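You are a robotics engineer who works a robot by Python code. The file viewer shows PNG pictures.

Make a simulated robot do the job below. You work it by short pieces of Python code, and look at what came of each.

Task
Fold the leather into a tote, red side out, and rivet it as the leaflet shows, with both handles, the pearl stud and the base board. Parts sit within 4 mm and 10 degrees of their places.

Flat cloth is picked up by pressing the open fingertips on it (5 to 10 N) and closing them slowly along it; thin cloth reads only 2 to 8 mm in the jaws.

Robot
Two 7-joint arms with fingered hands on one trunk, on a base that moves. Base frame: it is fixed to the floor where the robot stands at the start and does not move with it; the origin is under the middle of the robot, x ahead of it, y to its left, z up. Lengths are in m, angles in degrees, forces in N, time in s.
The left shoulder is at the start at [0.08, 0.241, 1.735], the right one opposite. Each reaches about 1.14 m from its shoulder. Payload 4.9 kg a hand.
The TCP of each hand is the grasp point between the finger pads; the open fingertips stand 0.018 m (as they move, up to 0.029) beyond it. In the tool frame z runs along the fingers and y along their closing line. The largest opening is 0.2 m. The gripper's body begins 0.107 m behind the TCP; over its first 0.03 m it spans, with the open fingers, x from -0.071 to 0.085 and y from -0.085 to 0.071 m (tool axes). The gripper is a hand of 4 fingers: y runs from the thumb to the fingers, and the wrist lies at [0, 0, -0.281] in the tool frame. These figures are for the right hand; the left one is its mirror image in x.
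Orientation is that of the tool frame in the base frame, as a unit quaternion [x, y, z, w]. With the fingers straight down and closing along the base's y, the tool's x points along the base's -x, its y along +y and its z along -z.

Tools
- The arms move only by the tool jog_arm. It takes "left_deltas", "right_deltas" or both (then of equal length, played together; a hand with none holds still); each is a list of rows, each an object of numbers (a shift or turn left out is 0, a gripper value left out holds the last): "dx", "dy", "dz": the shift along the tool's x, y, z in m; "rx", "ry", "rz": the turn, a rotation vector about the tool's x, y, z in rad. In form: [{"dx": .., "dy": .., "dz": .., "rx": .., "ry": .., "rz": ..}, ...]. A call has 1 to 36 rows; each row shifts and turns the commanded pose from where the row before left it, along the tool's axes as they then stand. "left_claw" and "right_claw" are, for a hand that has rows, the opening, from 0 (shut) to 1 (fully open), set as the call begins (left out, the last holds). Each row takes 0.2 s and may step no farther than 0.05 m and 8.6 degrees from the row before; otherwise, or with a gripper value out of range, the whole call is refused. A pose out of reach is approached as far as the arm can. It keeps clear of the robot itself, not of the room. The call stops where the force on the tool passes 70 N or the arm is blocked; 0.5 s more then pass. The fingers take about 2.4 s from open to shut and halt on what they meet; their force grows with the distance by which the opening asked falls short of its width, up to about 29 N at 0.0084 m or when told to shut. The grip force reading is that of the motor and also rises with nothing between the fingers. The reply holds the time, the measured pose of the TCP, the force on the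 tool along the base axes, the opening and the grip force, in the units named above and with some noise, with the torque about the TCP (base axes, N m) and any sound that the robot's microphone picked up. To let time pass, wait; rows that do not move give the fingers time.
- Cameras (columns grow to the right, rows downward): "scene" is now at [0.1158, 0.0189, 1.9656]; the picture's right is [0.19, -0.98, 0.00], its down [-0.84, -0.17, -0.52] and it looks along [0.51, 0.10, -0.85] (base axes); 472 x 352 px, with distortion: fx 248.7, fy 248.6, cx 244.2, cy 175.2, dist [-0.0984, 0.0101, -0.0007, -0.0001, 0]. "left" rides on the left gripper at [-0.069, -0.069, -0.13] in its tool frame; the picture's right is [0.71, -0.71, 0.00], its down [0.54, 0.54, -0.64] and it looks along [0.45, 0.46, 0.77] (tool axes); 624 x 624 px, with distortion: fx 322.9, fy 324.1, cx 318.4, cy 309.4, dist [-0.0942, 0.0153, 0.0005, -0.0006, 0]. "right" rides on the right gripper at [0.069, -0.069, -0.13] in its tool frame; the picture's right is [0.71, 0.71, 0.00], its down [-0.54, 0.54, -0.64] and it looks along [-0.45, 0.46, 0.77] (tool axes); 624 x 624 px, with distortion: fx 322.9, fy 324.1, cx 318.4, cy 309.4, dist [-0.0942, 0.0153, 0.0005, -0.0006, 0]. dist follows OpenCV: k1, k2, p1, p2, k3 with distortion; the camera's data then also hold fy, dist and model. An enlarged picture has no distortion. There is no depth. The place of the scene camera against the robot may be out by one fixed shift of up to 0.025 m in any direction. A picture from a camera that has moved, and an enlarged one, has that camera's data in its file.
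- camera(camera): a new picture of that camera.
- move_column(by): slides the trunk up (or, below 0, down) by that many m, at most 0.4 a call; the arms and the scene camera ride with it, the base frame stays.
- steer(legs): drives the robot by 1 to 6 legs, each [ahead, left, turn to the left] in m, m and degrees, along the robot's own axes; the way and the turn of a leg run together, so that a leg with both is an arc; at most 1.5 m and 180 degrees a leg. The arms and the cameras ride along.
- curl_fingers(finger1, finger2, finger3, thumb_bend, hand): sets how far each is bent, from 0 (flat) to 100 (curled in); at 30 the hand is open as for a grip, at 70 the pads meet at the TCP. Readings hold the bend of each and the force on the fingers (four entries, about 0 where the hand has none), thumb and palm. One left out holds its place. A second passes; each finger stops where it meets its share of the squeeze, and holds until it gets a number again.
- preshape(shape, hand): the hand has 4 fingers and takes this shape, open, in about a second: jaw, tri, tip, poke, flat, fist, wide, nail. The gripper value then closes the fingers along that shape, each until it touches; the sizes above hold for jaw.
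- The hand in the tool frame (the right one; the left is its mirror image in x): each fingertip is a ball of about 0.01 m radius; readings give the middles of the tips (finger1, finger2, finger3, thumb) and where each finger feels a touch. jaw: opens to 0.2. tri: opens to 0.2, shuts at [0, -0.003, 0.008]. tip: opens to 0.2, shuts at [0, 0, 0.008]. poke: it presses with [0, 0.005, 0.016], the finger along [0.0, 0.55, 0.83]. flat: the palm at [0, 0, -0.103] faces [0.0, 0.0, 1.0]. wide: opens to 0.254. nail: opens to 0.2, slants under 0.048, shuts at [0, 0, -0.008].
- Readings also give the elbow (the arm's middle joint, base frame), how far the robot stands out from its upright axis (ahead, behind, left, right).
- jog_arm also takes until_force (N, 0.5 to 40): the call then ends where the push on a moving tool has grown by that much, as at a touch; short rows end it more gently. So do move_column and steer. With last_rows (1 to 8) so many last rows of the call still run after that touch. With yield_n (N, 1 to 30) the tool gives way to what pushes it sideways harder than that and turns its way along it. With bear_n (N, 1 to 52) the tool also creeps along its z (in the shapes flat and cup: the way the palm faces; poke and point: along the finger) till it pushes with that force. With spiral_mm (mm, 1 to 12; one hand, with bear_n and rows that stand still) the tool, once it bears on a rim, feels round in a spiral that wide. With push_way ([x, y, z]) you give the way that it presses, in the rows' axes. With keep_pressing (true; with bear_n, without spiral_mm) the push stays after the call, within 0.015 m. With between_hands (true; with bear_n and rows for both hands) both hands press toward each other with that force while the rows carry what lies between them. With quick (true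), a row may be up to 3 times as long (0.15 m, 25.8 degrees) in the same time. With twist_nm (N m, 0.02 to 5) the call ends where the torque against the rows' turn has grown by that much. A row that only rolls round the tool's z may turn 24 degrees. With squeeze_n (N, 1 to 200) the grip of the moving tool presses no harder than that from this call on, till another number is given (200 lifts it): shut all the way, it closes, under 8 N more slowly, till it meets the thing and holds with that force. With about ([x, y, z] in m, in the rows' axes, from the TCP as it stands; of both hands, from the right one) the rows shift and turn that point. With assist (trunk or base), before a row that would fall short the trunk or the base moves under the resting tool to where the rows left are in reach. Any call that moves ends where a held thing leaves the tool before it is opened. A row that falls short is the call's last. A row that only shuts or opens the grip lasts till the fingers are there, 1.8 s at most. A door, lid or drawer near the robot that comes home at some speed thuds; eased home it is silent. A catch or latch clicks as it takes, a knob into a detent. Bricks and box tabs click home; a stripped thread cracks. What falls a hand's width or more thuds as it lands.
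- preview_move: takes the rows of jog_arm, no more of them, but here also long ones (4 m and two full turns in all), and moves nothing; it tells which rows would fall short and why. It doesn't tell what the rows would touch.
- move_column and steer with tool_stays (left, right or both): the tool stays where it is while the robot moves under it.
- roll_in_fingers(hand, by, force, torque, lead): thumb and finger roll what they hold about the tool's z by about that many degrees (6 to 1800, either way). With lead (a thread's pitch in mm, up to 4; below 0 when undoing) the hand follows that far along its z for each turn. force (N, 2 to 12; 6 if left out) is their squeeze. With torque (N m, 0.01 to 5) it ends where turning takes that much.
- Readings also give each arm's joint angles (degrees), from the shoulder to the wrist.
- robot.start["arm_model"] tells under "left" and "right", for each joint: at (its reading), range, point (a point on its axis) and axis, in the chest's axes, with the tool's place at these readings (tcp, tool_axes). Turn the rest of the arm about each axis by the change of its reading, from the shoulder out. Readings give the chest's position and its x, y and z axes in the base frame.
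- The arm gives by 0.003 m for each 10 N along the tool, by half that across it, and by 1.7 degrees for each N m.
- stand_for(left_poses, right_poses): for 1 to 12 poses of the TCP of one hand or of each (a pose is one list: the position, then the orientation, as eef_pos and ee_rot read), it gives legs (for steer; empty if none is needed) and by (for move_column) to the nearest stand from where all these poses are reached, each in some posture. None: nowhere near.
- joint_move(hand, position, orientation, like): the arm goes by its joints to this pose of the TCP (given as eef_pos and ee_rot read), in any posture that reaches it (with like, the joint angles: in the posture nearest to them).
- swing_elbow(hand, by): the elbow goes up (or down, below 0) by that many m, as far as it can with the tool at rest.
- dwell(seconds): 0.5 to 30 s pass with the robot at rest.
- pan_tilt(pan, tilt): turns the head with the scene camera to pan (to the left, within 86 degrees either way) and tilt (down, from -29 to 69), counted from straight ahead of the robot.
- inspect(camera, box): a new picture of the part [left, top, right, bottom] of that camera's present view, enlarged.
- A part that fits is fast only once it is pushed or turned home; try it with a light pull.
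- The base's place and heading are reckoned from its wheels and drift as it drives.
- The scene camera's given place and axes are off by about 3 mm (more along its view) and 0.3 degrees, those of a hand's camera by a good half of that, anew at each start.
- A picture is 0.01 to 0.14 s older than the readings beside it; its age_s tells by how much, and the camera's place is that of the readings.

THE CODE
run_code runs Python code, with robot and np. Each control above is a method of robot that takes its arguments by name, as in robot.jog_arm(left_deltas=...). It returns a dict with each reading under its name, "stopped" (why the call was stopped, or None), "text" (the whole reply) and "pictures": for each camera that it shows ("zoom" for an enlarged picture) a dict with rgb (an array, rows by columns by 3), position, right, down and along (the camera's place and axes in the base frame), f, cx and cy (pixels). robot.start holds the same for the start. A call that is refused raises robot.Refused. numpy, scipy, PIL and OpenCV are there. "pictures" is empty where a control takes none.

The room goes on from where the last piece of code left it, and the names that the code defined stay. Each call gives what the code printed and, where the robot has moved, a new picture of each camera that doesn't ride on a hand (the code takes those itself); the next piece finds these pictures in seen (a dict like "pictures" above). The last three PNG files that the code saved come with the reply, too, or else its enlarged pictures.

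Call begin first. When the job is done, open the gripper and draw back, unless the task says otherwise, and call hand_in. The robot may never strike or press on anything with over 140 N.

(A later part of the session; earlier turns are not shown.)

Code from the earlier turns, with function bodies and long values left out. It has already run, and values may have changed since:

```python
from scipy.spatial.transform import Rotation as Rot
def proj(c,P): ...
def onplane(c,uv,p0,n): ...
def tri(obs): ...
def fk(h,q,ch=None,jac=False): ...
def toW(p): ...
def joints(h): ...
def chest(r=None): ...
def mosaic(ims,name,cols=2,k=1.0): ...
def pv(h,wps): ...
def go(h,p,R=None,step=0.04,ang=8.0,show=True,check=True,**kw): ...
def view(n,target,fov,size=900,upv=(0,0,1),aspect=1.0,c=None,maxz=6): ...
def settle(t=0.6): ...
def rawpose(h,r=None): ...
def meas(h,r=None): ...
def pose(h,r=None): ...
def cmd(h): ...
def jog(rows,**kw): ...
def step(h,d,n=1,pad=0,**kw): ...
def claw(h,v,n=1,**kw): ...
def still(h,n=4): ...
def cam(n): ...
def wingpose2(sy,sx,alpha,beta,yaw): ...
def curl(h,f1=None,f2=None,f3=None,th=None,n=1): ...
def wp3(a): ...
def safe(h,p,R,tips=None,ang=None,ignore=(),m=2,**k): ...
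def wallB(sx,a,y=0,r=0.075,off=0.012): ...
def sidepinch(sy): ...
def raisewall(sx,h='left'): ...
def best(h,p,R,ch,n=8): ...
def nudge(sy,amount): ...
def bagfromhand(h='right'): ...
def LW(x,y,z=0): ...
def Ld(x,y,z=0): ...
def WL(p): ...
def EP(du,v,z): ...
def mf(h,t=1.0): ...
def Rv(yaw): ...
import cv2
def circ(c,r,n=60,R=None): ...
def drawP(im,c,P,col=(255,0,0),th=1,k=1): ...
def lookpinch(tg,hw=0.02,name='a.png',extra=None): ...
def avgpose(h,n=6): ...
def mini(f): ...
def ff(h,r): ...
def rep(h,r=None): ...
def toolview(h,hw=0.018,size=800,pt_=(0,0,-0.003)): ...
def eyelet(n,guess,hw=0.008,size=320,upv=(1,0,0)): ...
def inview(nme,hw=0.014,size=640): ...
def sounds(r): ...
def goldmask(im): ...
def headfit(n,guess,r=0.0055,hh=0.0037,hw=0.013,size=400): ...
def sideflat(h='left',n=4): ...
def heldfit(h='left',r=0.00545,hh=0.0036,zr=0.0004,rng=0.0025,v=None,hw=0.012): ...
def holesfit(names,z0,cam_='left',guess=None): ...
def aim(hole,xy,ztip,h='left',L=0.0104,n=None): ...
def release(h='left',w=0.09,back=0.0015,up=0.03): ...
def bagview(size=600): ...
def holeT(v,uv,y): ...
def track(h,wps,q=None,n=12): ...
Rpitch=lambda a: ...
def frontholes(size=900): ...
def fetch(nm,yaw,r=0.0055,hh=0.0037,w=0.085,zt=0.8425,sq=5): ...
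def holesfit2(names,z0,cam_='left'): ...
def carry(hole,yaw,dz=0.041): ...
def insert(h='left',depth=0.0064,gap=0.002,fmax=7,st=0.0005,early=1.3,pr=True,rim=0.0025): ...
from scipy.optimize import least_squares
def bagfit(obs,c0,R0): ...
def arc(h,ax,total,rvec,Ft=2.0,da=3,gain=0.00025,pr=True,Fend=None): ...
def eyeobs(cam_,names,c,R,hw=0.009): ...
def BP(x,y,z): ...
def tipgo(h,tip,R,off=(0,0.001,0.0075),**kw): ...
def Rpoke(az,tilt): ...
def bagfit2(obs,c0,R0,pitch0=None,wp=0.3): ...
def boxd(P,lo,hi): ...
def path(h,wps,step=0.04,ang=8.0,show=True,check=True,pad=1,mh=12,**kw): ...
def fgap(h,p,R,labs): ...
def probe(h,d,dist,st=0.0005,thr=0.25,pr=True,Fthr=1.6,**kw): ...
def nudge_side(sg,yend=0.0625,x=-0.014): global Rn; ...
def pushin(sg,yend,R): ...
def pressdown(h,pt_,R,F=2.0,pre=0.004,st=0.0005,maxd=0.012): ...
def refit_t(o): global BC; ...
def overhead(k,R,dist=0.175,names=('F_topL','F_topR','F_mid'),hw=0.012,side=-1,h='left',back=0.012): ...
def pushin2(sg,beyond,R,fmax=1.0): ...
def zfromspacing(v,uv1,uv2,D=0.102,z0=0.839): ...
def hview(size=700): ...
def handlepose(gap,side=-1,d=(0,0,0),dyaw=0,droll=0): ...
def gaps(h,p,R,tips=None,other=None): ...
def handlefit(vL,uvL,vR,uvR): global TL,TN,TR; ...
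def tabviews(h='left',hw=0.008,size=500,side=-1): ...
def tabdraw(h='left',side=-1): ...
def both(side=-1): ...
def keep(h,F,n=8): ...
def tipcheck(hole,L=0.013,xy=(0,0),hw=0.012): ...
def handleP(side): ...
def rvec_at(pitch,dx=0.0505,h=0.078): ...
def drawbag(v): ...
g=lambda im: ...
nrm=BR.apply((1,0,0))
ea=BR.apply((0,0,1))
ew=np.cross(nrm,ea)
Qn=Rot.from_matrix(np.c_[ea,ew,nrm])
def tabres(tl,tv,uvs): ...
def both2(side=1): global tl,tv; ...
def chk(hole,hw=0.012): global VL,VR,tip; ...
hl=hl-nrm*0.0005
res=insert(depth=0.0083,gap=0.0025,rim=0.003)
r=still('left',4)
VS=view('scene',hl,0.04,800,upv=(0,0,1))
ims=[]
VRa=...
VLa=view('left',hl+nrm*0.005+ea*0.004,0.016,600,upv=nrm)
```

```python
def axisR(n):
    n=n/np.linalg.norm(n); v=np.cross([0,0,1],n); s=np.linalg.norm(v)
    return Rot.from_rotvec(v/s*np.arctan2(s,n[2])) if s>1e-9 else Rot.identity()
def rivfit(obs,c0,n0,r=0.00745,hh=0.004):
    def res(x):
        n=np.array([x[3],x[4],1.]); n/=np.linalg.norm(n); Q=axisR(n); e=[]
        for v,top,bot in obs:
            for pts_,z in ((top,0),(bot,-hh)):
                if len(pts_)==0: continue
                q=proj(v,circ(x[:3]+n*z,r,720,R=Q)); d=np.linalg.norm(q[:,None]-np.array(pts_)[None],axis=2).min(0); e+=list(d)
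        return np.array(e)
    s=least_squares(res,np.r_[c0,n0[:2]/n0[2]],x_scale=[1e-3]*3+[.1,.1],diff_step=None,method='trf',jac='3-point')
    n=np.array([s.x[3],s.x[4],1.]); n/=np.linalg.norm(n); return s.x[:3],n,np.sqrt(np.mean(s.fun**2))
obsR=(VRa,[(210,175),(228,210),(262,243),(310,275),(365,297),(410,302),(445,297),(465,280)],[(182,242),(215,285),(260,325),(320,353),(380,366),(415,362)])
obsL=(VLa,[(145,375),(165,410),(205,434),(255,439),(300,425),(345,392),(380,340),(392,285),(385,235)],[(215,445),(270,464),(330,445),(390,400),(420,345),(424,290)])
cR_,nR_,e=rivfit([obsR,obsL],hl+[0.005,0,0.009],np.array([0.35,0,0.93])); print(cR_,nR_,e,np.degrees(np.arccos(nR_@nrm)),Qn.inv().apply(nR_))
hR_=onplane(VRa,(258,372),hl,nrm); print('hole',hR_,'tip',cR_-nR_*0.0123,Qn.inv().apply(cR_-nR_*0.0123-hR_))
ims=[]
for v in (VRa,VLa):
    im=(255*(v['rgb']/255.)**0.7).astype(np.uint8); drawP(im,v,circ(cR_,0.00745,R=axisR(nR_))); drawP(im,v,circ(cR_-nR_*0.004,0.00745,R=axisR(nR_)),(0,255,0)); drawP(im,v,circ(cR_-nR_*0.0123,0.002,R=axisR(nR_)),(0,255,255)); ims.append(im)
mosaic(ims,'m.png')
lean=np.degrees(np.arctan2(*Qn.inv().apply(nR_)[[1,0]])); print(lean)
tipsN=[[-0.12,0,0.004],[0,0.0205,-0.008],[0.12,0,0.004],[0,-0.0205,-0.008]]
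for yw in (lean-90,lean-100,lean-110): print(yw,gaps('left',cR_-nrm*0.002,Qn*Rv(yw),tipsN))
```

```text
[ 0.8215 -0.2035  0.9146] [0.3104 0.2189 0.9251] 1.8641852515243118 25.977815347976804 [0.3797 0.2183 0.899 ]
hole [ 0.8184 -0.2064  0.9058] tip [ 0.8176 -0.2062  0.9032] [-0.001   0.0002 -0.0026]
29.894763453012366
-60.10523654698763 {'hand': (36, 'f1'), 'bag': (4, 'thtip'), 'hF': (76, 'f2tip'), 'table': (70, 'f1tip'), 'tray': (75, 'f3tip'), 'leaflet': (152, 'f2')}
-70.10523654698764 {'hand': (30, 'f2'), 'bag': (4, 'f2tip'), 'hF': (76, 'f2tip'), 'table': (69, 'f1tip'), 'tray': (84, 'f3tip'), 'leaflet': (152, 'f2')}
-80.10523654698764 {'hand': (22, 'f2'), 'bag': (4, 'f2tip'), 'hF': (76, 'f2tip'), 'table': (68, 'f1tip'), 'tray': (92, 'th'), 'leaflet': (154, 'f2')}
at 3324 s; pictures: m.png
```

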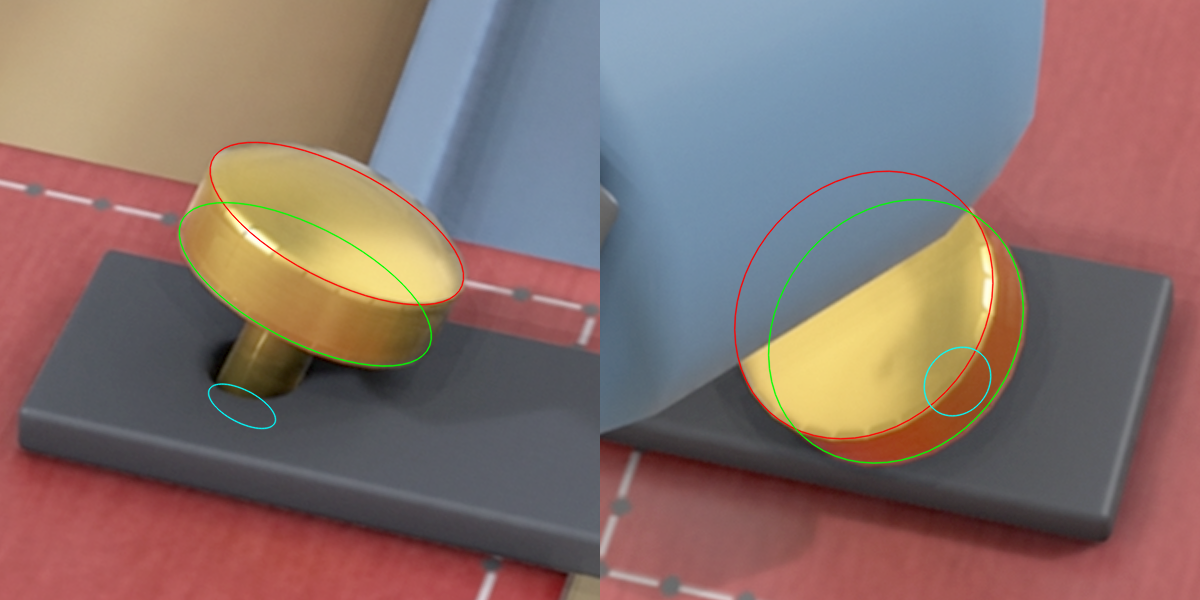

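```python
ld=Qn.apply((np.cos(np.radians(lean)),np.sin(np.radians(lean)),0)); lax=np.cross(nrm,ld)
def Rlean(t): return Rot.from_rotvec(np.radians(t)*lax)*Qn*Rv(lean-90)
p,R=cmd('left'); print(p,joints('left'))
for t in (26,20,14):
    Rt_=Rlean(t); pg_=cR_-nR_*0.002
    print(t,gaps('left',pg_,Rt_,tipsN))
    print('   ',pv('left',[(p+[0,0.01,0],Rlean(0)),(pg_+nR_*0.03,Rt_),(pg_,Rt_)]).split('\n')[0])
```

```text
[ 0.8136 -0.2036  0.9467] [  -8.3   26.   -32.3   83.3   10.9 -102.2  -85. ]
26 {'hand': (35, 'f1tip'), 'bag': (3, 'thtip'), 'hF': (66, 'f3tip'), 'table': (32, 'f3tip'), 'tray': (36, 'f3tip'), 'leaflet': (156, 'f2')}
    every row is in reach
20 {'hand': (34, 'f1tip'), 'bag': (4, 'thtip'), 'hF': (75, 'f3tip'), 'table': (44, 'f3tip'), 'tray': (42, 'f3tip'), 'leaflet': (155, 'f2')}
    every row is in reach
14 {'hand': (34, 'f1tip'), 'bag': (4, 'thtip'), 'hF': (76, 'f2tip'), 'table': (56, 'f3tip'), 'tray': (50, 'f3tip'), 'leaflet': (154, 'f2')}
    every row is in reach
at 3324 s; pictures: scene
```

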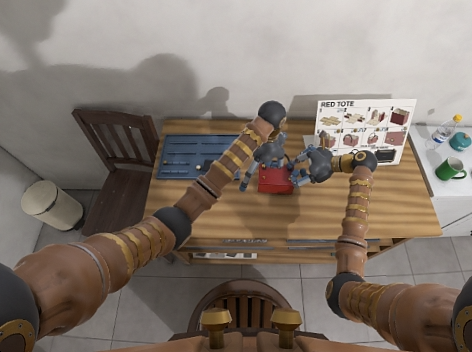

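```python
claw('left',0.115,2); rep('left')
Rt_=Rlean(26); pg_=cR_-nR_*0.002
p,R=cmd('left')
path('left',[(p+[0,0.012,0],Rlean(0)),(pg_+nR_*0.032,Rt_)],step=0.01,ang=5,show=False); settle(0.8); rep('left'); rep('right'); print(joints('left'))
def showriv(c,n,hw=0.016):
    global VRa,VLa
    VRa=view('right',c-n*0.003,hw,600,upv=nrm); VLa=view('left',c-n*0.002,hw,600,upv=n); ims=[]
    for v in (VRa,VLa):
        im=(255*(v['rgb']/255.)**0.7).astype(np.uint8); drawP(im,v,circ(c,0.00745,R=axisR(n))); drawP(im,v,circ(c-n*0.004,0.00745,R=axisR(n)),(0,255,0)); ims.append(im)
    mosaic(ims,'m.png')
showriv(cR_,nR_)
```

```text
p [ 0.8136 -0.2036  0.9467] w 0.0232 gf 0.0 ff [0. 0. 0. 0. 0. 0.] F [ 0.03 -0.01  0.02] touch None snd []
    tips [[-0.1472, 0.0004, -0.0139], [0.0, 0.0212, -0.0082], [0.1455, -0.0008, -0.0133], [-0.0002, -0.0207, -0.0079]]
p [ 0.831  -0.1971  0.943 ] w 0.0232 gf 0.1 ff [0.  0.  0.  0.1 0.  0.1] F [0.22 0.04 0.01] touch None snd []
    tips [[-0.1472, 0.0004, -0.0139], [0.0, 0.0212, -0.0082], [0.1455, -0.0008, -0.0133], [-0.0002, -0.0207, -0.0079]]
p [ 0.8178 -0.3131  0.9182] w 0.0002 gf 0.0 ff [0.  0.  0.  0.  1.9 0.1] F [-0.11 -0.03  2.05] touch [None, None, None, [-0.0004, 0.0061, 0.0123]] snd []
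    tips [[0.0336, 0.0, -0.0385], [0.0, 0.034, -0.0384], [-0.0344, 0.0, -0.0387], [0.0002, 0.0003, 0.0077]]
[ -15.1   35.3  -10.7   61.    26.  -106.6  -33. ]
at 3334 s; pictures: scene, m.png
```

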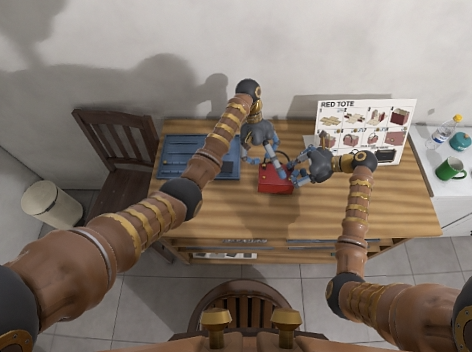

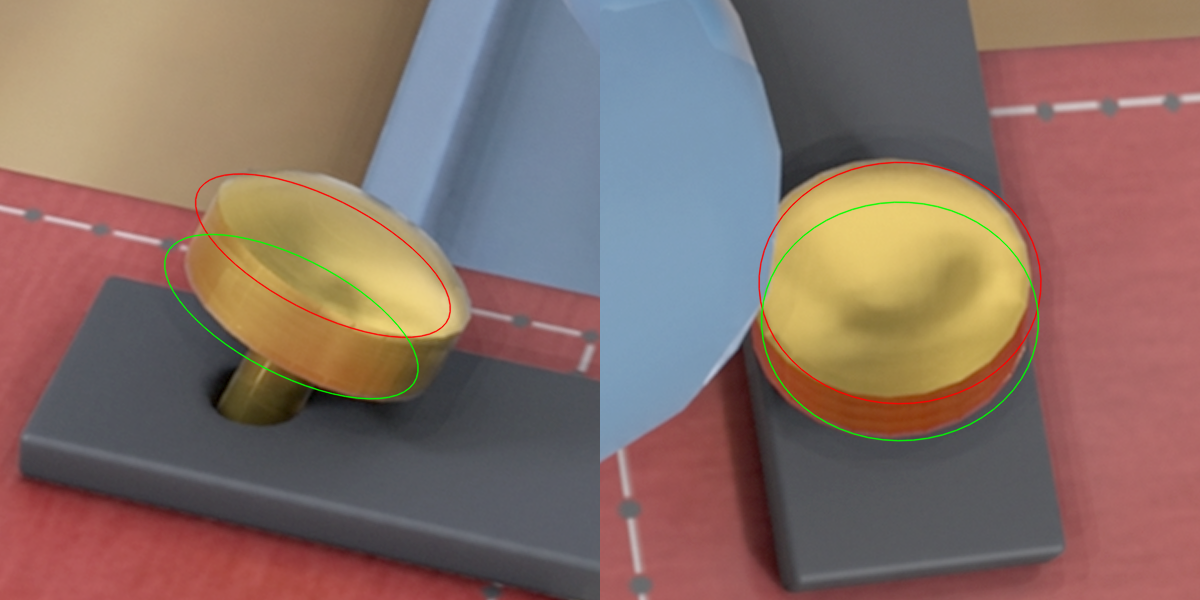

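```python
cR_=cR_+ea*0.0006+ew*0.0004
pg_=cR_-nR_*0.0022
step('left',pg_+nR_*0.008-cmd('left')[0],6,2); settle(0.6); rep('left')
showriv(cR_,nR_)
```

```text
p [ 0.8241 -0.2016  0.9195] w 0.0232 gf 0.0 ff [0.  0.  0.1 0.1 0.  0. ] F [ 0.02  0.03 -0.19] touch None snd []
    tips [[-0.1472, 0.0004, -0.0139], [0.0, 0.0212, -0.0082], [0.1455, -0.0008, -0.0133], [-0.0002, -0.0207, -0.0079]]
at 3338 s; pictures: scene, m.png
```

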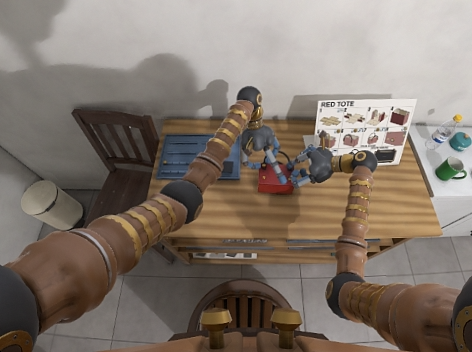

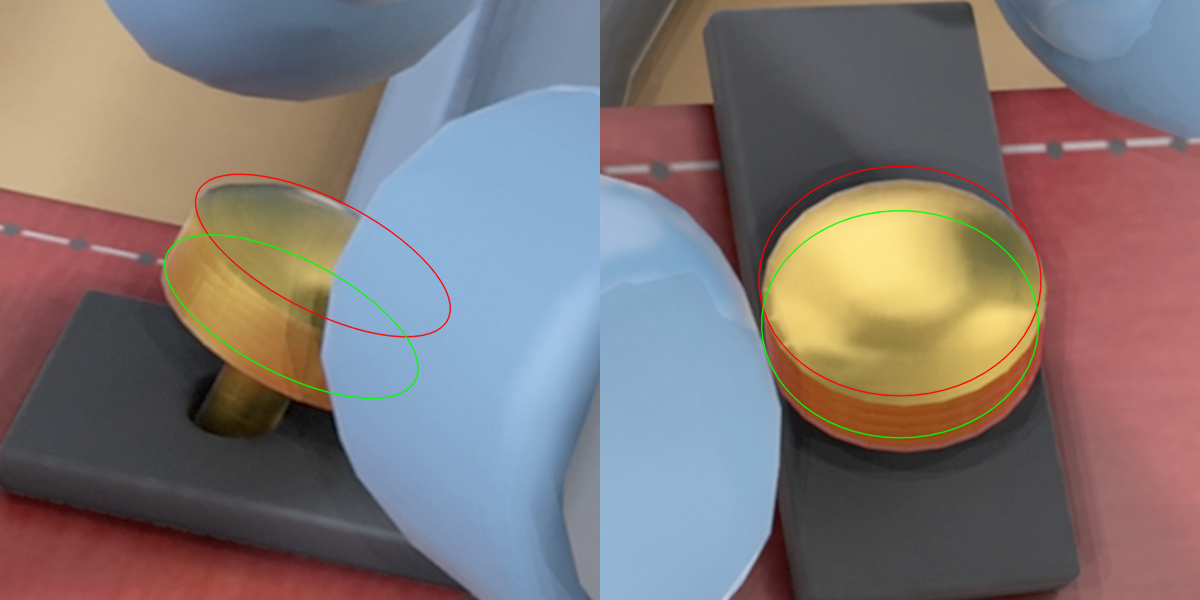

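```python
cR_=cR_-nrm*0.0006-ew*0.0003-ea*0.0001
pg_=cR_-nR_*0.0005+Rt_.apply((0.0002,0,0))
step('left',pg_-cmd('left')[0],4,2); settle(0.5); rep('left')
showriv(cR_,nR_); ia=[VRa['rgb'],VLa['rgb']]
p,R=pose('left'); print('rim in tool',np.round(R.inv().apply(cR_-p)*1000,2))
```

```text
p [ 0.8216 -0.2037  0.9134] w 0.0232 gf 0.0 ff [0.  0.  0.  0.1 0.1 0.1] F [-0.12  0.18  0.09] touch None snd []
    tips [[-0.1472, 0.0004, -0.0139], [0.0, 0.0212, -0.0082], [0.1455, -0.0008, -0.0133], [-0.0002, -0.0207, -0.0079]]
rim in tool [ 0.18 -0.06 -0.78]
at 3341 s; pictures: scene, m.png
```

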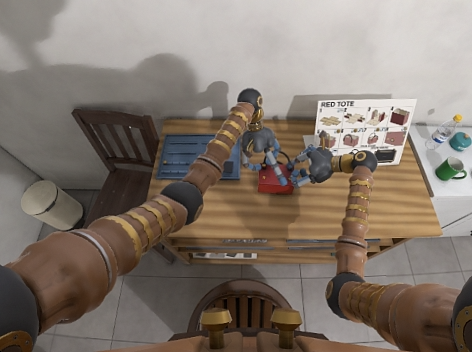

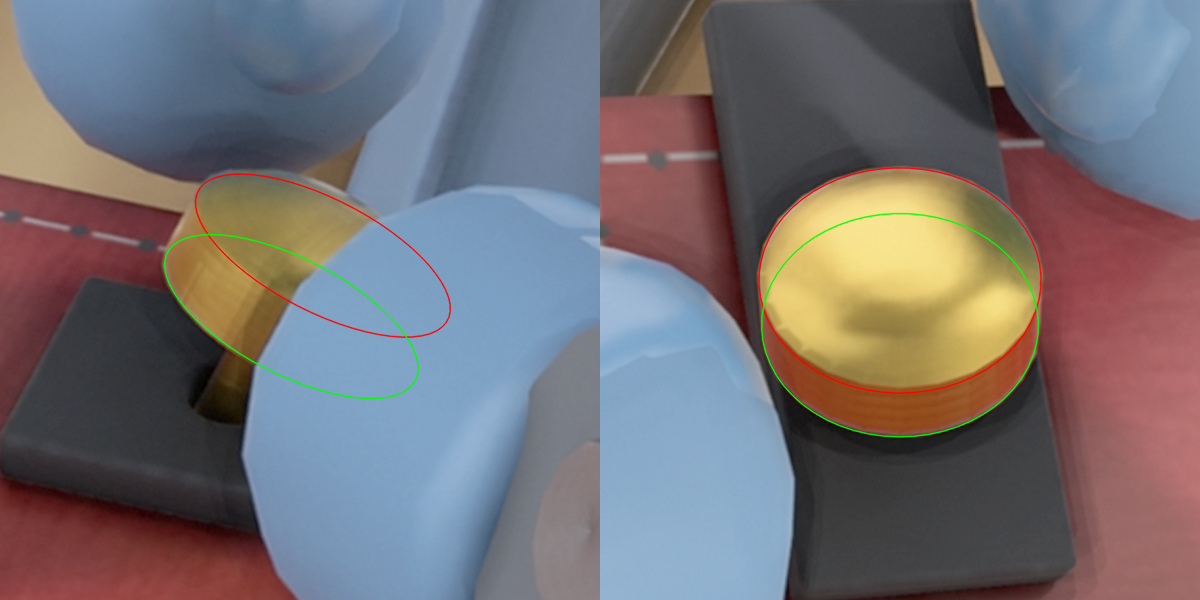

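```python
r=claw('left',0.0,3,squeeze_n=5); rep('left',r)
showriv(cR_,nR_); i1=[VRa['rgb'],VLa['rgb']]
xy,out=heldfit(r=0.00745,hh=0.004,zr=0.0007,hw=0.014); print(xy); rep('right')
mosaic([(255*(x/255.)**0.7).astype(np.uint8) for x in i1]+[out],'m.png',cols=3)
```

```text
p [ 0.8216 -0.2037  0.9134] w 0.0083 gf 4.9 ff [0.  4.6 0.  0.  4.  0.1] F [ 0.35 -0.13  0.75] touch [None, [-0.0004, 0.008, 0.0011], None, [0.0003, -0.0073, 0.0001]] snd []
    tips [[-0.1268, 0.0003, 0.0006], [0.0001, 0.014, -0.0081], [0.1267, -0.0001, -0.0001], [0.0002, -0.0142, -0.0076]]
[0.0002 0.0001]
p [ 0.8178 -0.3131  0.9182] w 0.0002 gf 0.0 ff [0.1 0.  0.  0.1 1.5 0.1] F [-0.45 -0.01  1.45] touch [None, None, None, [0.0, 0.0058, 0.0128]] snd []
    tips [[0.0336, 0.0, -0.0385], [0.0, 0.034, -0.0384], [-0.0344, 0.0, -0.0387], [-0.0002, 0.0, 0.0083]]
at 3344 s; pictures: scene, m.png
```

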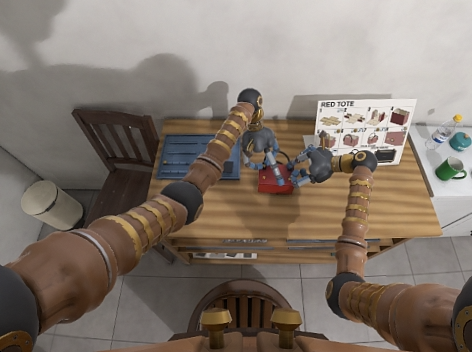

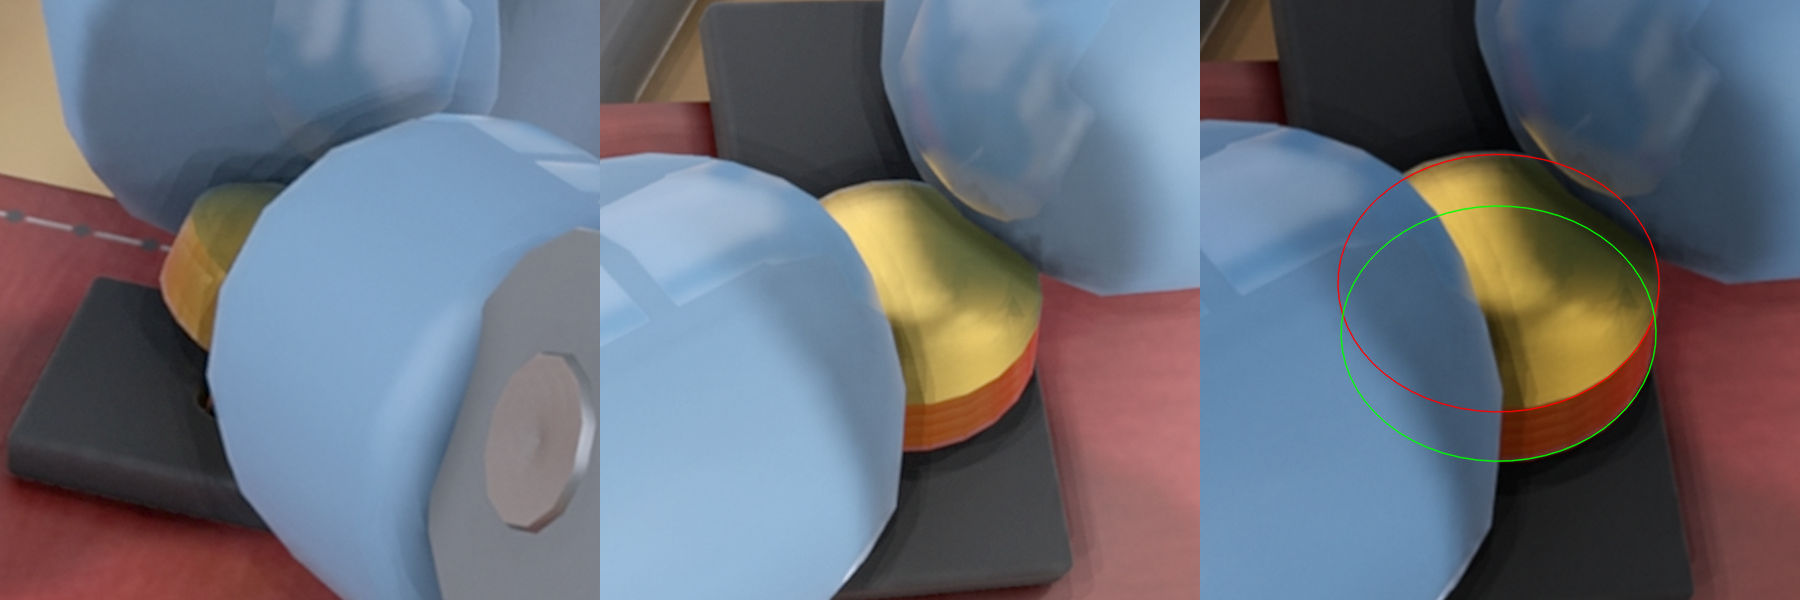

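```python
r=step('left',nR_*0.008,10,2); rep('left',r)
assert ff('left',r)[1]>3
step('left',nrm*0.015,5,1); keep('right',3.5); sideflat()
p,R=cmd('left')
go('left',hR_+ea*0.001+nrm*0.046,Rlean(0),step=0.006,ang=4,show=False); settle(0.8); rep('left'); rep('right')
xy,out=heldfit(r=0.00745,hh=0.004,zr=0.0007,hw=0.014); print(xy)
V=view('left',hR_,0.014,600,upv=ea); im=(255*(V['rgb']/255.)**0.7).astype(np.uint8); drawP(im,V,circ(hR_,0.0025,R=Qn),(0,255,0))
VR=view('right',hR_,0.014,600,upv=ea); im2=(255*(VR['rgb']/255.)**0.7).astype(np.uint8); drawP(im2,VR,circ(hR_,0.0025,R=Qn),(0,255,0))
mosaic([out,im,im2],'m.png',cols=3)
```

```text
p [ 0.8242 -0.2019  0.9207] w 0.0079 gf 4.9 ff [0.  4.  0.1 0.  4.1 0. ] F [ 0.07  0.17 -0.01] touch [None, [-0.0004, 0.0065, 0.0011], None, [0.0008, -0.0066, 0.0013]] snd []
    tips [[-0.1225, 0.0005, 0.0034], [0.0001, 0.014, -0.0081], [0.1217, 0.0001, 0.0034], [0.0002, -0.0142, -0.0076]]
None [0.  0.  0.  0.  3.2 0. ] [ 0.8182 -0.3142  0.9183] []
bend [6.0, 73.0, 5.0, 63.0] [0.  4.4 0.1 0.  4.3 0.1]
p [ 0.8158 -0.2066  0.9518] w 0.125 gf 4.3 ff [0.  4.3 0.  0.  4.3 0. ] F [0.17 0.02 0.06] touch [None, [-0.0014, 0.0077, 0.0007], None, [-0.0001, -0.0067, 0.0007]] snd []
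    tips [[-0.1395, -0.0004, -0.0104], [0.0005, 0.0136, -0.008], [0.1407, 0.0001, -0.0102], [0.0001, -0.0132, -0.0084]]
p [ 0.8182 -0.3142  0.9183] w 0.0002 gf 0.0 ff [0.  0.  0.  0.  4.2 0. ] F [ 0.11 -0.23  3.79] touch [None, None, None, [-0.0001, 0.0056, 0.0126]] snd []
    tips [[0.0336, 0.0, -0.0385], [0.0, 0.034, -0.0384], [-0.0344, 0.0, -0.0387], [-0.0002, -0.0002, 0.0079]]
[0.0004 0.0001]
at 3359 s; pictures: scene, m.png
```

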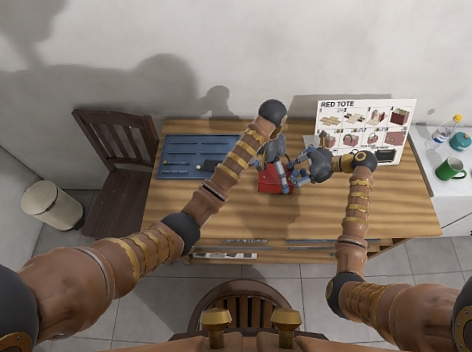

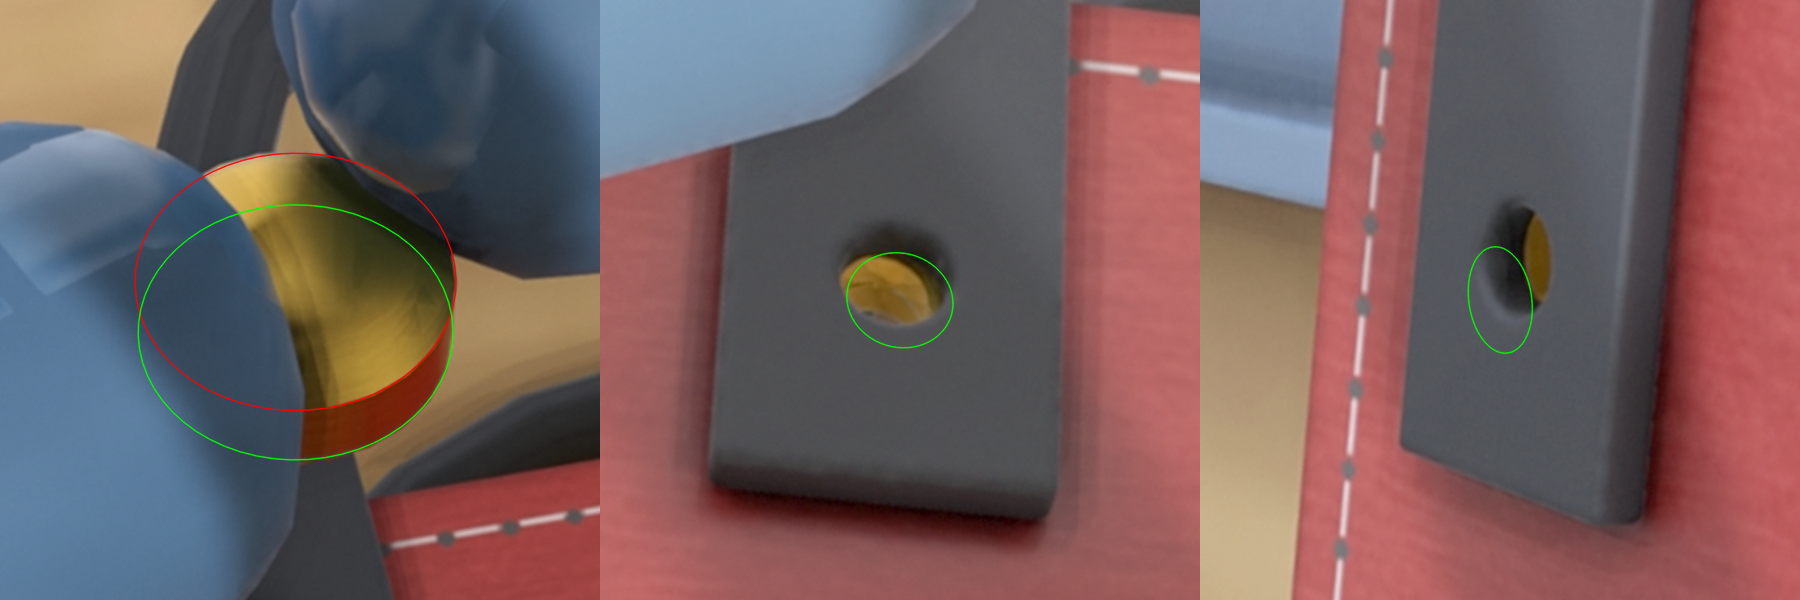

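```python
hole,e=tri([(V,np.array((296,275))),(VR,np.array((317,258)))]); print(hole,e)
for yw in (-35,-40,-45,-50,-60,-110,-125): print(yw,gaps('left',hole+nrm*0.004,Qn*Rv(yw))['hand'])
p0,R0=cmd('left'); ax_=R0.apply((0,0,1)); L_=[]
for i in range(16):
    r=jog({'left':[{'dz':0.0005},{},{},{}]}); L_.append(np.r_[(rawpose('left')[0]-p0-ax_*0.0005*(i+1))*1000,(meas('left')[0]-p0-ax_*0.0005*(i+1))*1000,joints('left')[:4]])
print(np.round(np.array(L_),1))
```

```text
[ 0.8203 -0.2064  0.9049] [array([-0. , -0.1]), array([0. , 0.1])]
-35 (-15, 'f1')
-40 (-7, 'f1')
-45 (2, 'f1')
-50 (11, 'f1')
-60 (31, 'f1')
-110 (30, 'f2')
-125 (39, 'f2')
[[ -0.2  -0.2   0.5   0.1  -0.6   0.9 -16.8  24.6 -20.   83.5]
 [ -0.1  -0.8  -0.2   0.9  -0.3   0.5 -16.7  24.6 -20.   83.4]
 [ -0.2  -0.9   0.4   0.8  -0.3   1.1 -16.7  24.6 -20.   83.4]
 [  0.1   0.8  -1.    0.3   0.5  -0.3 -16.7  24.5 -20.   83.3]
 [  0.    0.7  -0.5   0.2   0.4   0.2 -16.7  24.5 -20.   83.3]
 [ -0.3   0.1   0.3   0.3   0.2   0.2 -16.7  24.5 -20.   83.2]
 [ -0.4  -0.    0.8   0.2   0.2   0.7 -16.7  24.5 -20.   83.2]
 [ -0.6  -0.    0.4   0.4   0.    1.  -16.7  24.5 -20.   83.2]
 [ -1.2   0.2  -1.   -0.5   0.3  -0.4 -16.7  24.4 -20.   83.1]
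 [ -1.3   0.2  -0.4  -0.5   0.3   0.2 -16.7  24.4 -20.   83.1]
 [ -1.5  -0.9  -1.   -0.5  -0.1  -0.1 -16.7  24.4 -20.   83. ]
 [ -1.5  -0.8  -0.5  -0.5  -0.    0.4 -16.7  24.4 -20.   83. ]
 [  0.1   0.8   0.8   0.7   0.4   0.3 -16.7  24.5 -20.   82.7]
 [  0.1   0.9   1.3   0.7   0.5   0.8 -16.7  24.5 -20.   82.7]
 [ -0.8   0.5   0.5   0.6   0.2   1.  -16.7  24.5 -20.   82.7]
 [ -0.6   0.6   0.9   0.7   0.2   0.9 -16.7  24.5 -20.   82.6]]
at 3380 s; pictures: scene
```

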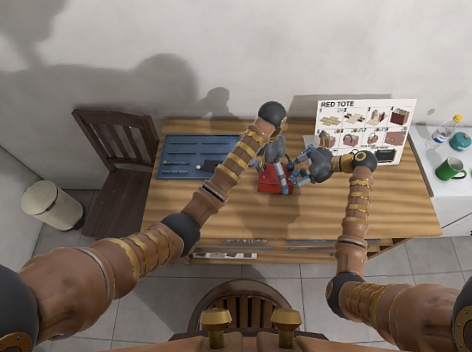

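```python
def patch():
    c=cam('left'); return c
c0=cam('left'); uvh=proj(c0,hole[None])[0]; print(uvh)
def grab():
    im=robot.inspect(camera='left',box=[int(uvh[0])-40,int(uvh[1])-40,int(uvh[0])+40,int(uvh[1])+40])['pictures']['zoom']['rgb']
    return im
def goldc(im):
    a=im.astype(np.float32); m=(a[...,0]>1.6*a[...,2])&(a[...,1]>1.25*a[...,2])&(a[...,0]>50)
    n,l,st,ce=cv2.connectedComponentsWithStats(m.astype(np.uint8)); d=[np.linalg.norm(ce[i]-im.shape[0]/2)+(1e4 if st[i,4]<150 else 0) for i in range(1,n)]
    return ce[1+int(np.argmin(d))]
p0,R0=cmd('left'); ax_=R0.apply((0,0,1)); L_=[]; s_=0
for i in range(30):
    dz=0.0005*(-1 if (i//5)%2==0 else 1); s_+=dz
    r=jog({'left':[{'dz':dz},{},{},{}]}); im=grab(); gc=goldc(im)
    L_.append(np.r_[s_*1000,(rawpose('left')[0]-p0-ax_*s_)*1000,(fk('left',joints('left'),chest())[0]-p0-ax_*s_)*1000,gc,r['time'] if 'time' in r else 0])
L_=np.array(L_); L_[:,4:7]-=L_[:,4:7].mean(0)
A=np.c_[np.ones(len(L_)),L_[:,0]]; mmpp=80/im.shape[0]*np.linalg.norm(c0['position']-hole)/323*1000*0.85
L_[:,7:9]=(L_[:,7:9]-A@np.linalg.lstsq(A,L_[:,7:9],rcond=None)[0])*mmpp
np.set_printoptions(suppress=True,linewidth=150); print(np.round(L_,1)); mosaic([im],'m.png',cols=1,k=0.5)
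```

```text
[321.3202 252.3595]
[[-0.5 -0.7  1.6 -2.   0.1  0.6 -0.5 -0.2 -0.3  0. ]
 [-1.  -0.7  1.6 -2.2  0.1  0.6 -1.  -0.2 -0.2  0. ]
 [-1.5  0.2  0.1 -1.3  0.8  0.6  0.1 -0.5 -0.7  0. ]
 [-2.   0.2  0.1 -1.8  0.8  0.7 -0.3 -0.2 -0.4  0. ]
 [-2.5 -0.3 -0.4 -1.7  0.5  0.6  0.6 -0.4 -0.7  0. ]
 [-2.  -0.1 -2.2 -1.2  0.5  0.6  0.4 -0.2 -0.4  0. ]
 [-1.5 -0.1 -0.6 -1.   0.   0.6 -0.8 -0.1 -0.1  0. ]
 [-1.  -0.1 -0.6 -0.5 -0.   0.6 -0.3 -0.2 -0.3  0. ]
 [-0.5 -1.9 -1.3 -0.4  0.1  0.7 -0.5 -0.4 -0.1  0. ]
 [ 0.  -2.  -1.4  0.1  0.1  0.6 -0.  -0.1 -0.2  0. ]
 [-0.5 -2.  -1.4 -0.3  0.1  0.6 -0.5 -0.2 -0.1  0. ]
 [-1.  -1.9 -1.3 -0.9  0.3  0.7 -1.  -0.4  0.1  0. ]
 [-1.5  0.1 -0.6 -2.   0.5 -0.6  0.3  0.2  0.   0. ]
 [-2.  -1.6 -0.3 -1.4  0.5 -0.6  0.4 -0.1 -0.1  0. ]
 [-2.5 -1.7 -0.5 -1.8  0.4 -0.8  0.   0.2  0.3  0. ]
 [-2.  -1.7 -0.4 -1.3  0.3 -0.6  0.5  0.1  0.   0. ]
 [-1.5 -1.7 -0.5 -0.8  0.3 -0.6  1.   0.2 -0.1  0. ]
 [-1.  -1.3 -1.  -1.4 -0.6 -0.3 -0.3  0.2  0.2  0. ]
 [-0.5 -1.4 -1.1 -0.8 -0.6 -0.3  0.2  0.2 -0.1  0. ]
 [ 0.  -2.4 -0.7 -0.5 -0.4 -0.3 -0.   0.2  0.4  0. ]
 [-0.5 -2.4 -0.8 -0.7 -0.1 -0.5  0.2  0.   0.5  0. ]
 [-1.  -1.1 -0.2  0.6 -0.7 -0.3  0.4  0.2  0.2  0. ]
 [-1.5 -1.1 -0.3  0.1 -0.7 -0.3 -0.1  0.4  0.5  0. ]
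 [-2.  -1.2  0.9  0.6 -0.8 -0.3  0.1 -0.1  0.1  0. ]
 [-2.5 -1.1  0.8 -0.1 -0.7 -0.4 -0.4  0.3  0.5  0. ]
 [-2.  -1.3  0.8  0.5 -0.8 -0.3  0.1  0.3  0.3  0. ]
 [-1.5 -1.   0.  -1.  -0.6 -0.4 -0.1  0.3  0.6  0. ]
 [-1.  -1.2  0.3 -1.9  0.2 -0.3  0.1  0.2  0.1  0. ]
 [-0.5 -1.2  0.3 -1.3  0.2 -0.3  0.6  0.1 -0.   0. ]
 [ 0.  -1.3  0.3 -0.9  0.2 -0.3  1.1  0.2 -0.2  0. ]]
at 3419 s; pictures: scene, m.png
```

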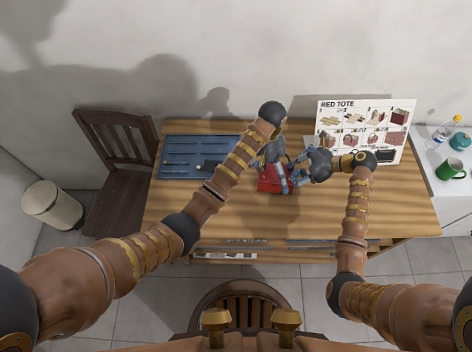

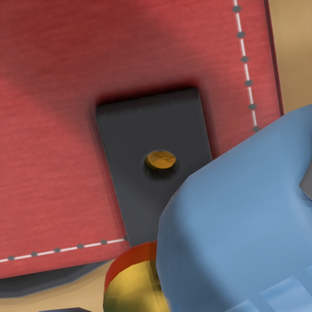

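```python
TV=[]
for yw in (-60,-150):
    go('left',(0.83,-0.115,0.972),Qn*Rv(-60),step=0.015,show=False) if yw==-60 else None
    go('left',(0.83,-0.115,0.972),Qn*Rv(yw),step=0.015,show=False); settle(0.8)
    p,R=pose('left'); v=view('right',p+R.apply((0,0,0.006)),0.012,600,upv=nrm); TV.append((v,p,R))
ims=[]
for v,p,R in TV:
    im=(255*(v['rgb']/255.)**0.6).astype(np.uint8)
    drawP(im,v,p+R.apply(circ((xy[0],xy[1],0.0007),0.00745))); drawP(im,v,p+R.apply(circ((xy[0],xy[1],0.0047),0.00745)),(0,255,0)); drawP(im,v,p+R.apply(circ((xy[0],xy[1],0.013),0.002)),(0,255,255)); ims.append(im)
    print(np.round(R.inv().apply(v['position']-p),3))
mosaic(ims,'m.png'); rep('right')
```

```text
[-0.115  0.259 -0.078]
[ 0.258  0.118 -0.078]
p [ 0.8182 -0.3142  0.9183] w 0.0002 gf 0.0 ff [0.  0.  0.  0.  3.6 0. ] F [ 0.02 -0.26  3.49] touch [None, None, None, [0.0, 0.0066, 0.0129]] snd []
    tips [[0.0336, 0.0, -0.0385], [0.0, 0.034, -0.0384], [-0.0344, 0.0, -0.0387], [0.0003, -0.0004, 0.0079]]
at 3428 s; pictures: scene, m.png
```

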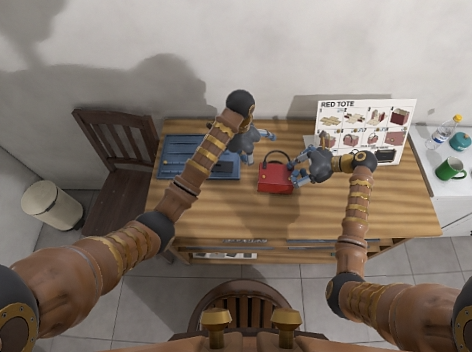

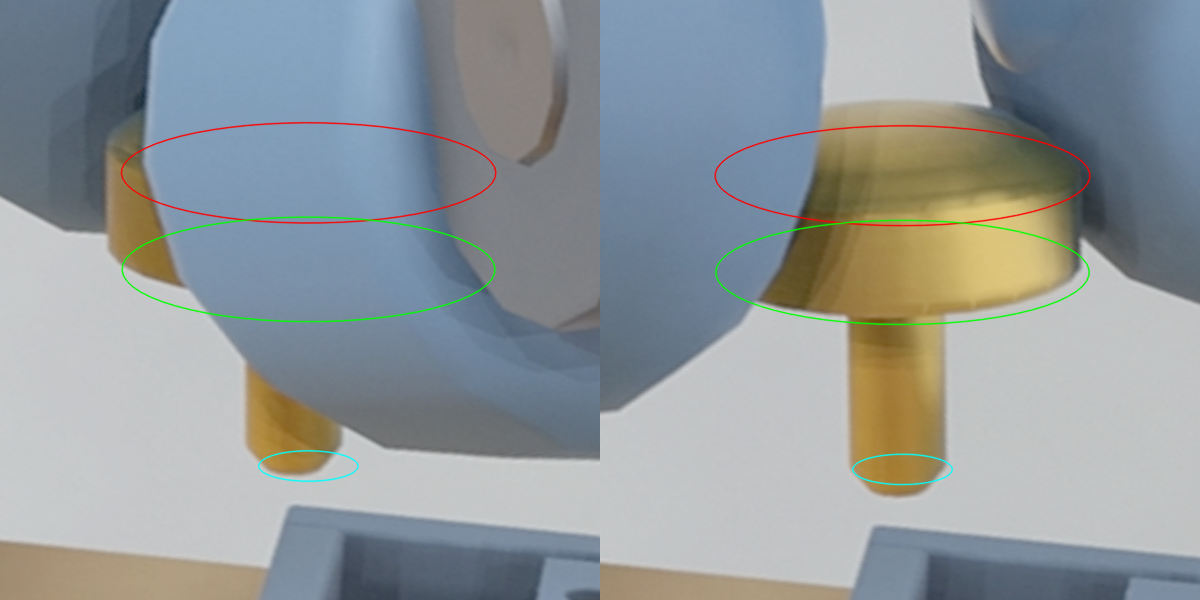

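```python
go('left',(0.83,-0.115,0.965),Qn*Rv(-60),step=0.015,show=False)
go('left',hole+nrm*0.044,Qn*Rv(-60),step=0.012,show=False); settle(0.8)
xy,out=heldfit(r=0.00745,hh=0.004,zr=0.0007,hw=0.014); print(xy)
def holeviews(hole,hw=0.009):
    global V,VR
    V=view('left',hole,hw,600,upv=ea); im=(255*(V['rgb']/255.)**0.6).astype(np.uint8); drawP(im,V,circ(hole,0.0026,R=Qn),(0,255,0))
    VR=view('right',hole,hw,600,upv=ea); im2=(255*(VR['rgb']/255.)**0.6).astype(np.uint8); drawP(im2,VR,circ(hole,0.0026,R=Qn),(0,255,0))
    return [im,im2]
mosaic(holeviews(hole),'m.png')
```

```text
[0.0004 0.0001]
at 3434 s; pictures: scene, m.png
```

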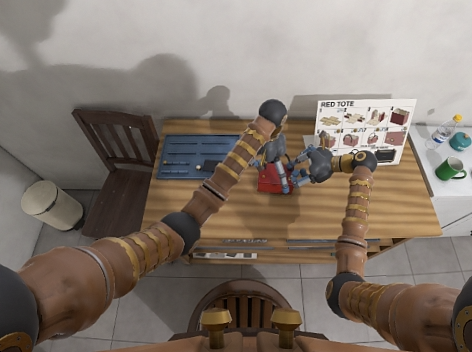

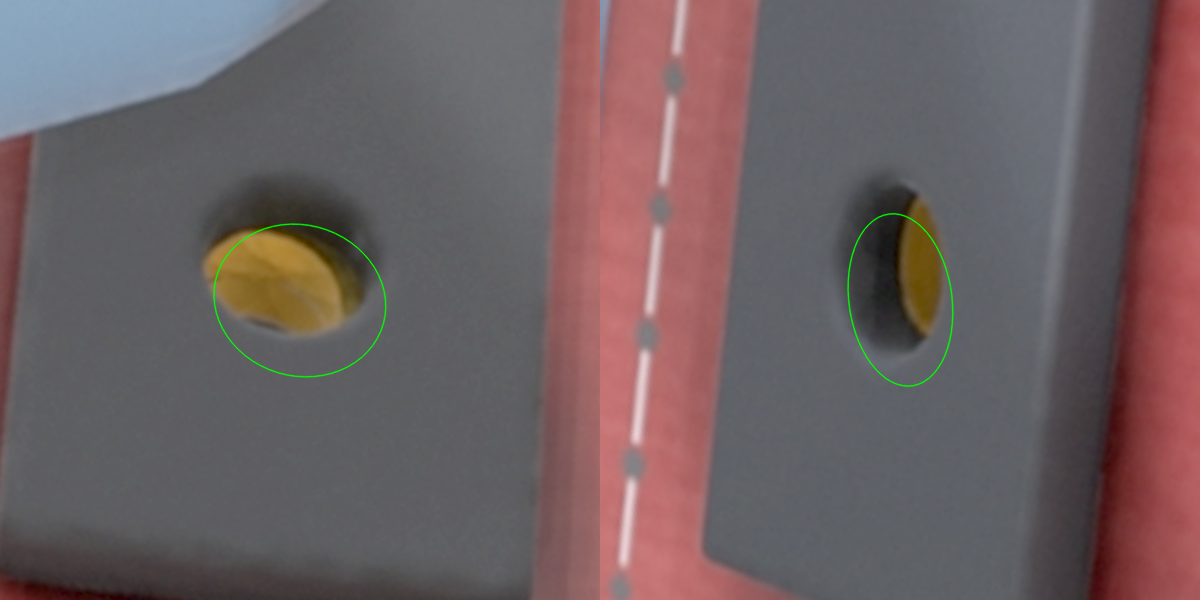

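```python
hole,e=tri([(V,np.array((288,258))),(VR,np.array((291,267)))]); print(hole,e)
aim(hole+ew*0.0003,xy,0.008,L=0.0135); settle(0.6); rep('left')
ims=holeviews(hole); p,R=pose('left'); tip=p+R.apply((xy[0],xy[1],0.0135)); print(np.round(Qn.inv().apply(tip-hole)*1000,2))
VR2=view('right',hole+nrm*0.008,0.016,600,upv=nrm); im=(255*(VR2['rgb']/255.)**0.6).astype(np.uint8)
drawP(im,VR2,p+R.apply(circ((xy[0],xy[1],0.0007),0.00745))); drawP(im,VR2,p+R.apply(circ((xy[0],xy[1],0.0047),0.00745)),(0,255,0)); drawP(im,VR2,circ(hole,0.0026,R=Qn),(0,255,255))
mosaic(ims+[im],'m.png',cols=3)
```

```text
[ 0.8214 -0.2061  0.9052] [array([2.3, 5.1]), array([-3.3, -4.6])]
p [ 0.8193 -0.2061  0.927 ] w 0.125 gf 4.5 ff [0.1 4.3 0.1 0.  4.2 0. ] F [ 0.09  0.07 -0.08] touch [None, [-0.0006, 0.0077, 0.0012], None, [0.0001, -0.0068, 0.0005]] snd []
    tips [[-0.1395, -0.0004, -0.0104], [0.0005, 0.0136, -0.008], [0.1407, 0.0001, -0.0102], [0.0001, -0.0132, -0.0084]]
[-0.16  0.13  8.39]
at 3438 s; pictures: scene, m.png
```

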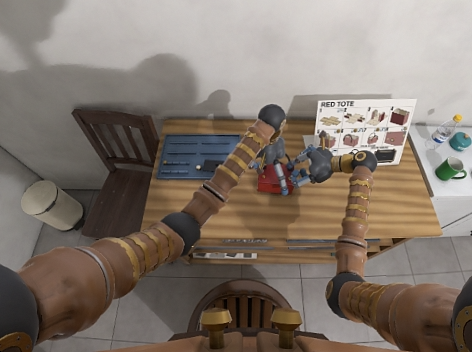

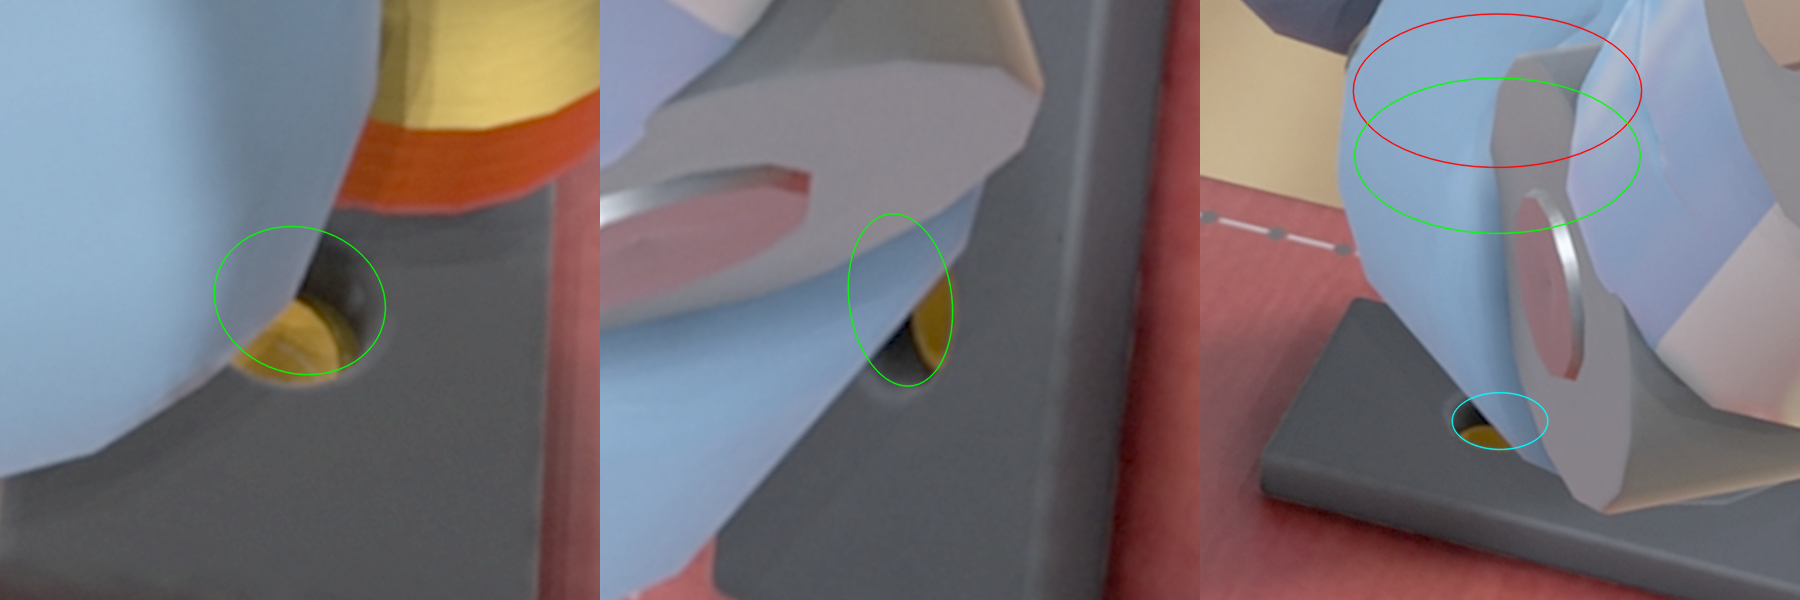

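```python
def insert2(h='left',depth=0.0083,gap=0.002,fmax=7,st=0.0005,rim=0.0032,lim=0.75,limmid=2.0):
    r=still(h,5); f0=ff(h,r); F0=toW(r[h+'_mean force']); ax=cmd(h)[1].apply((0,0,1)); s=0
    while s<gap+depth+0.006:
        r=jog({h:[{'dz':st},{},{},{},{}]}); s+=st
        F=toW(r[h+'_mean force'])-F0; fa=-F@ax; df=np.abs(ff(h,r)-f0)[[1,4]].sum(); sn=sounds(r)
        if df>0.5 or fa>0.6 or sn: print('in %.1f'%((s-gap)*1000),'F',np.round(F,1),'ff',ff(h,r),sn)
        if sn: return 'sound',s-gap,sn
        if s-gap<rim and (fa>lim or df>lim+0.1): return 'early',s-gap,None
        if s-gap<depth-0.0012 and fa>limmid: return 'mid',s-gap,None
        if fa>fmax: return 'force',s-gap,None
    return 'none',s-gap,None
step('left',ew*0.0001-nrm*0.0065,4,2)
res=insert2(gap=0.0018); print(res); rep('left'); rep('right')
hl=hole; chk(hl)
```

```text
in 10.2 F [-0.1  0.2  1.3] ff [0.1 4.5 0.  0.  4.6 0.1] []
in 10.7 F [-0.2  0.1  1.2] ff [0.  3.8 0.1 0.  3.5 0. ] []
in 11.2 F [0.2 0.3 2.5] ff [0.1 4.3 0.  0.1 4.1 0.1] []
in 11.7 F [0.1 0.1 2.2] ff [0.  4.6 0.  0.  4.2 0.1] []
in 12.2 F [-0.1  1.2  5.3] ff [0.  5.9 0.1 0.  6.4 0. ] ['heard: snap']
('sound', 0.01220000000000001, ['heard: snap'])
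p [ 0.8207 -0.2061  0.9075] w 0.125 gf 5.5 ff [0.  5.8 0.  0.  6.4 0. ] F [-0.02  0.72  5.17] touch [None, [-0.0002, 0.0079, 0.0003], None, [-0.0003, -0.0064, 0.0005]] snd []
    tips [[-0.1395, -0.0004, -0.0104], [-0.0003, 0.013, -0.0092], [0.1407, 0.0001, -0.0102], [0.0001, -0.0132, -0.0084]]
p [ 0.8182 -0.3142  0.9183] w 0.0002 gf 0.0 ff [0.1 0.  0.  0.  3.6 0.1] F [0.21 0.01 3.13] touch [None, None, None, [0.0003, 0.0052, 0.0122]] snd []
    tips [[0.0336, 0.0, -0.0385], [0.0, 0.034, -0.0384], [-0.0344, 0.0, -0.0387], [0.0006, -0.0005, 0.0082]]
tip-hole [-0.02  0.09 -9.97]
at 3486 s; pictures: scene, m.png
```

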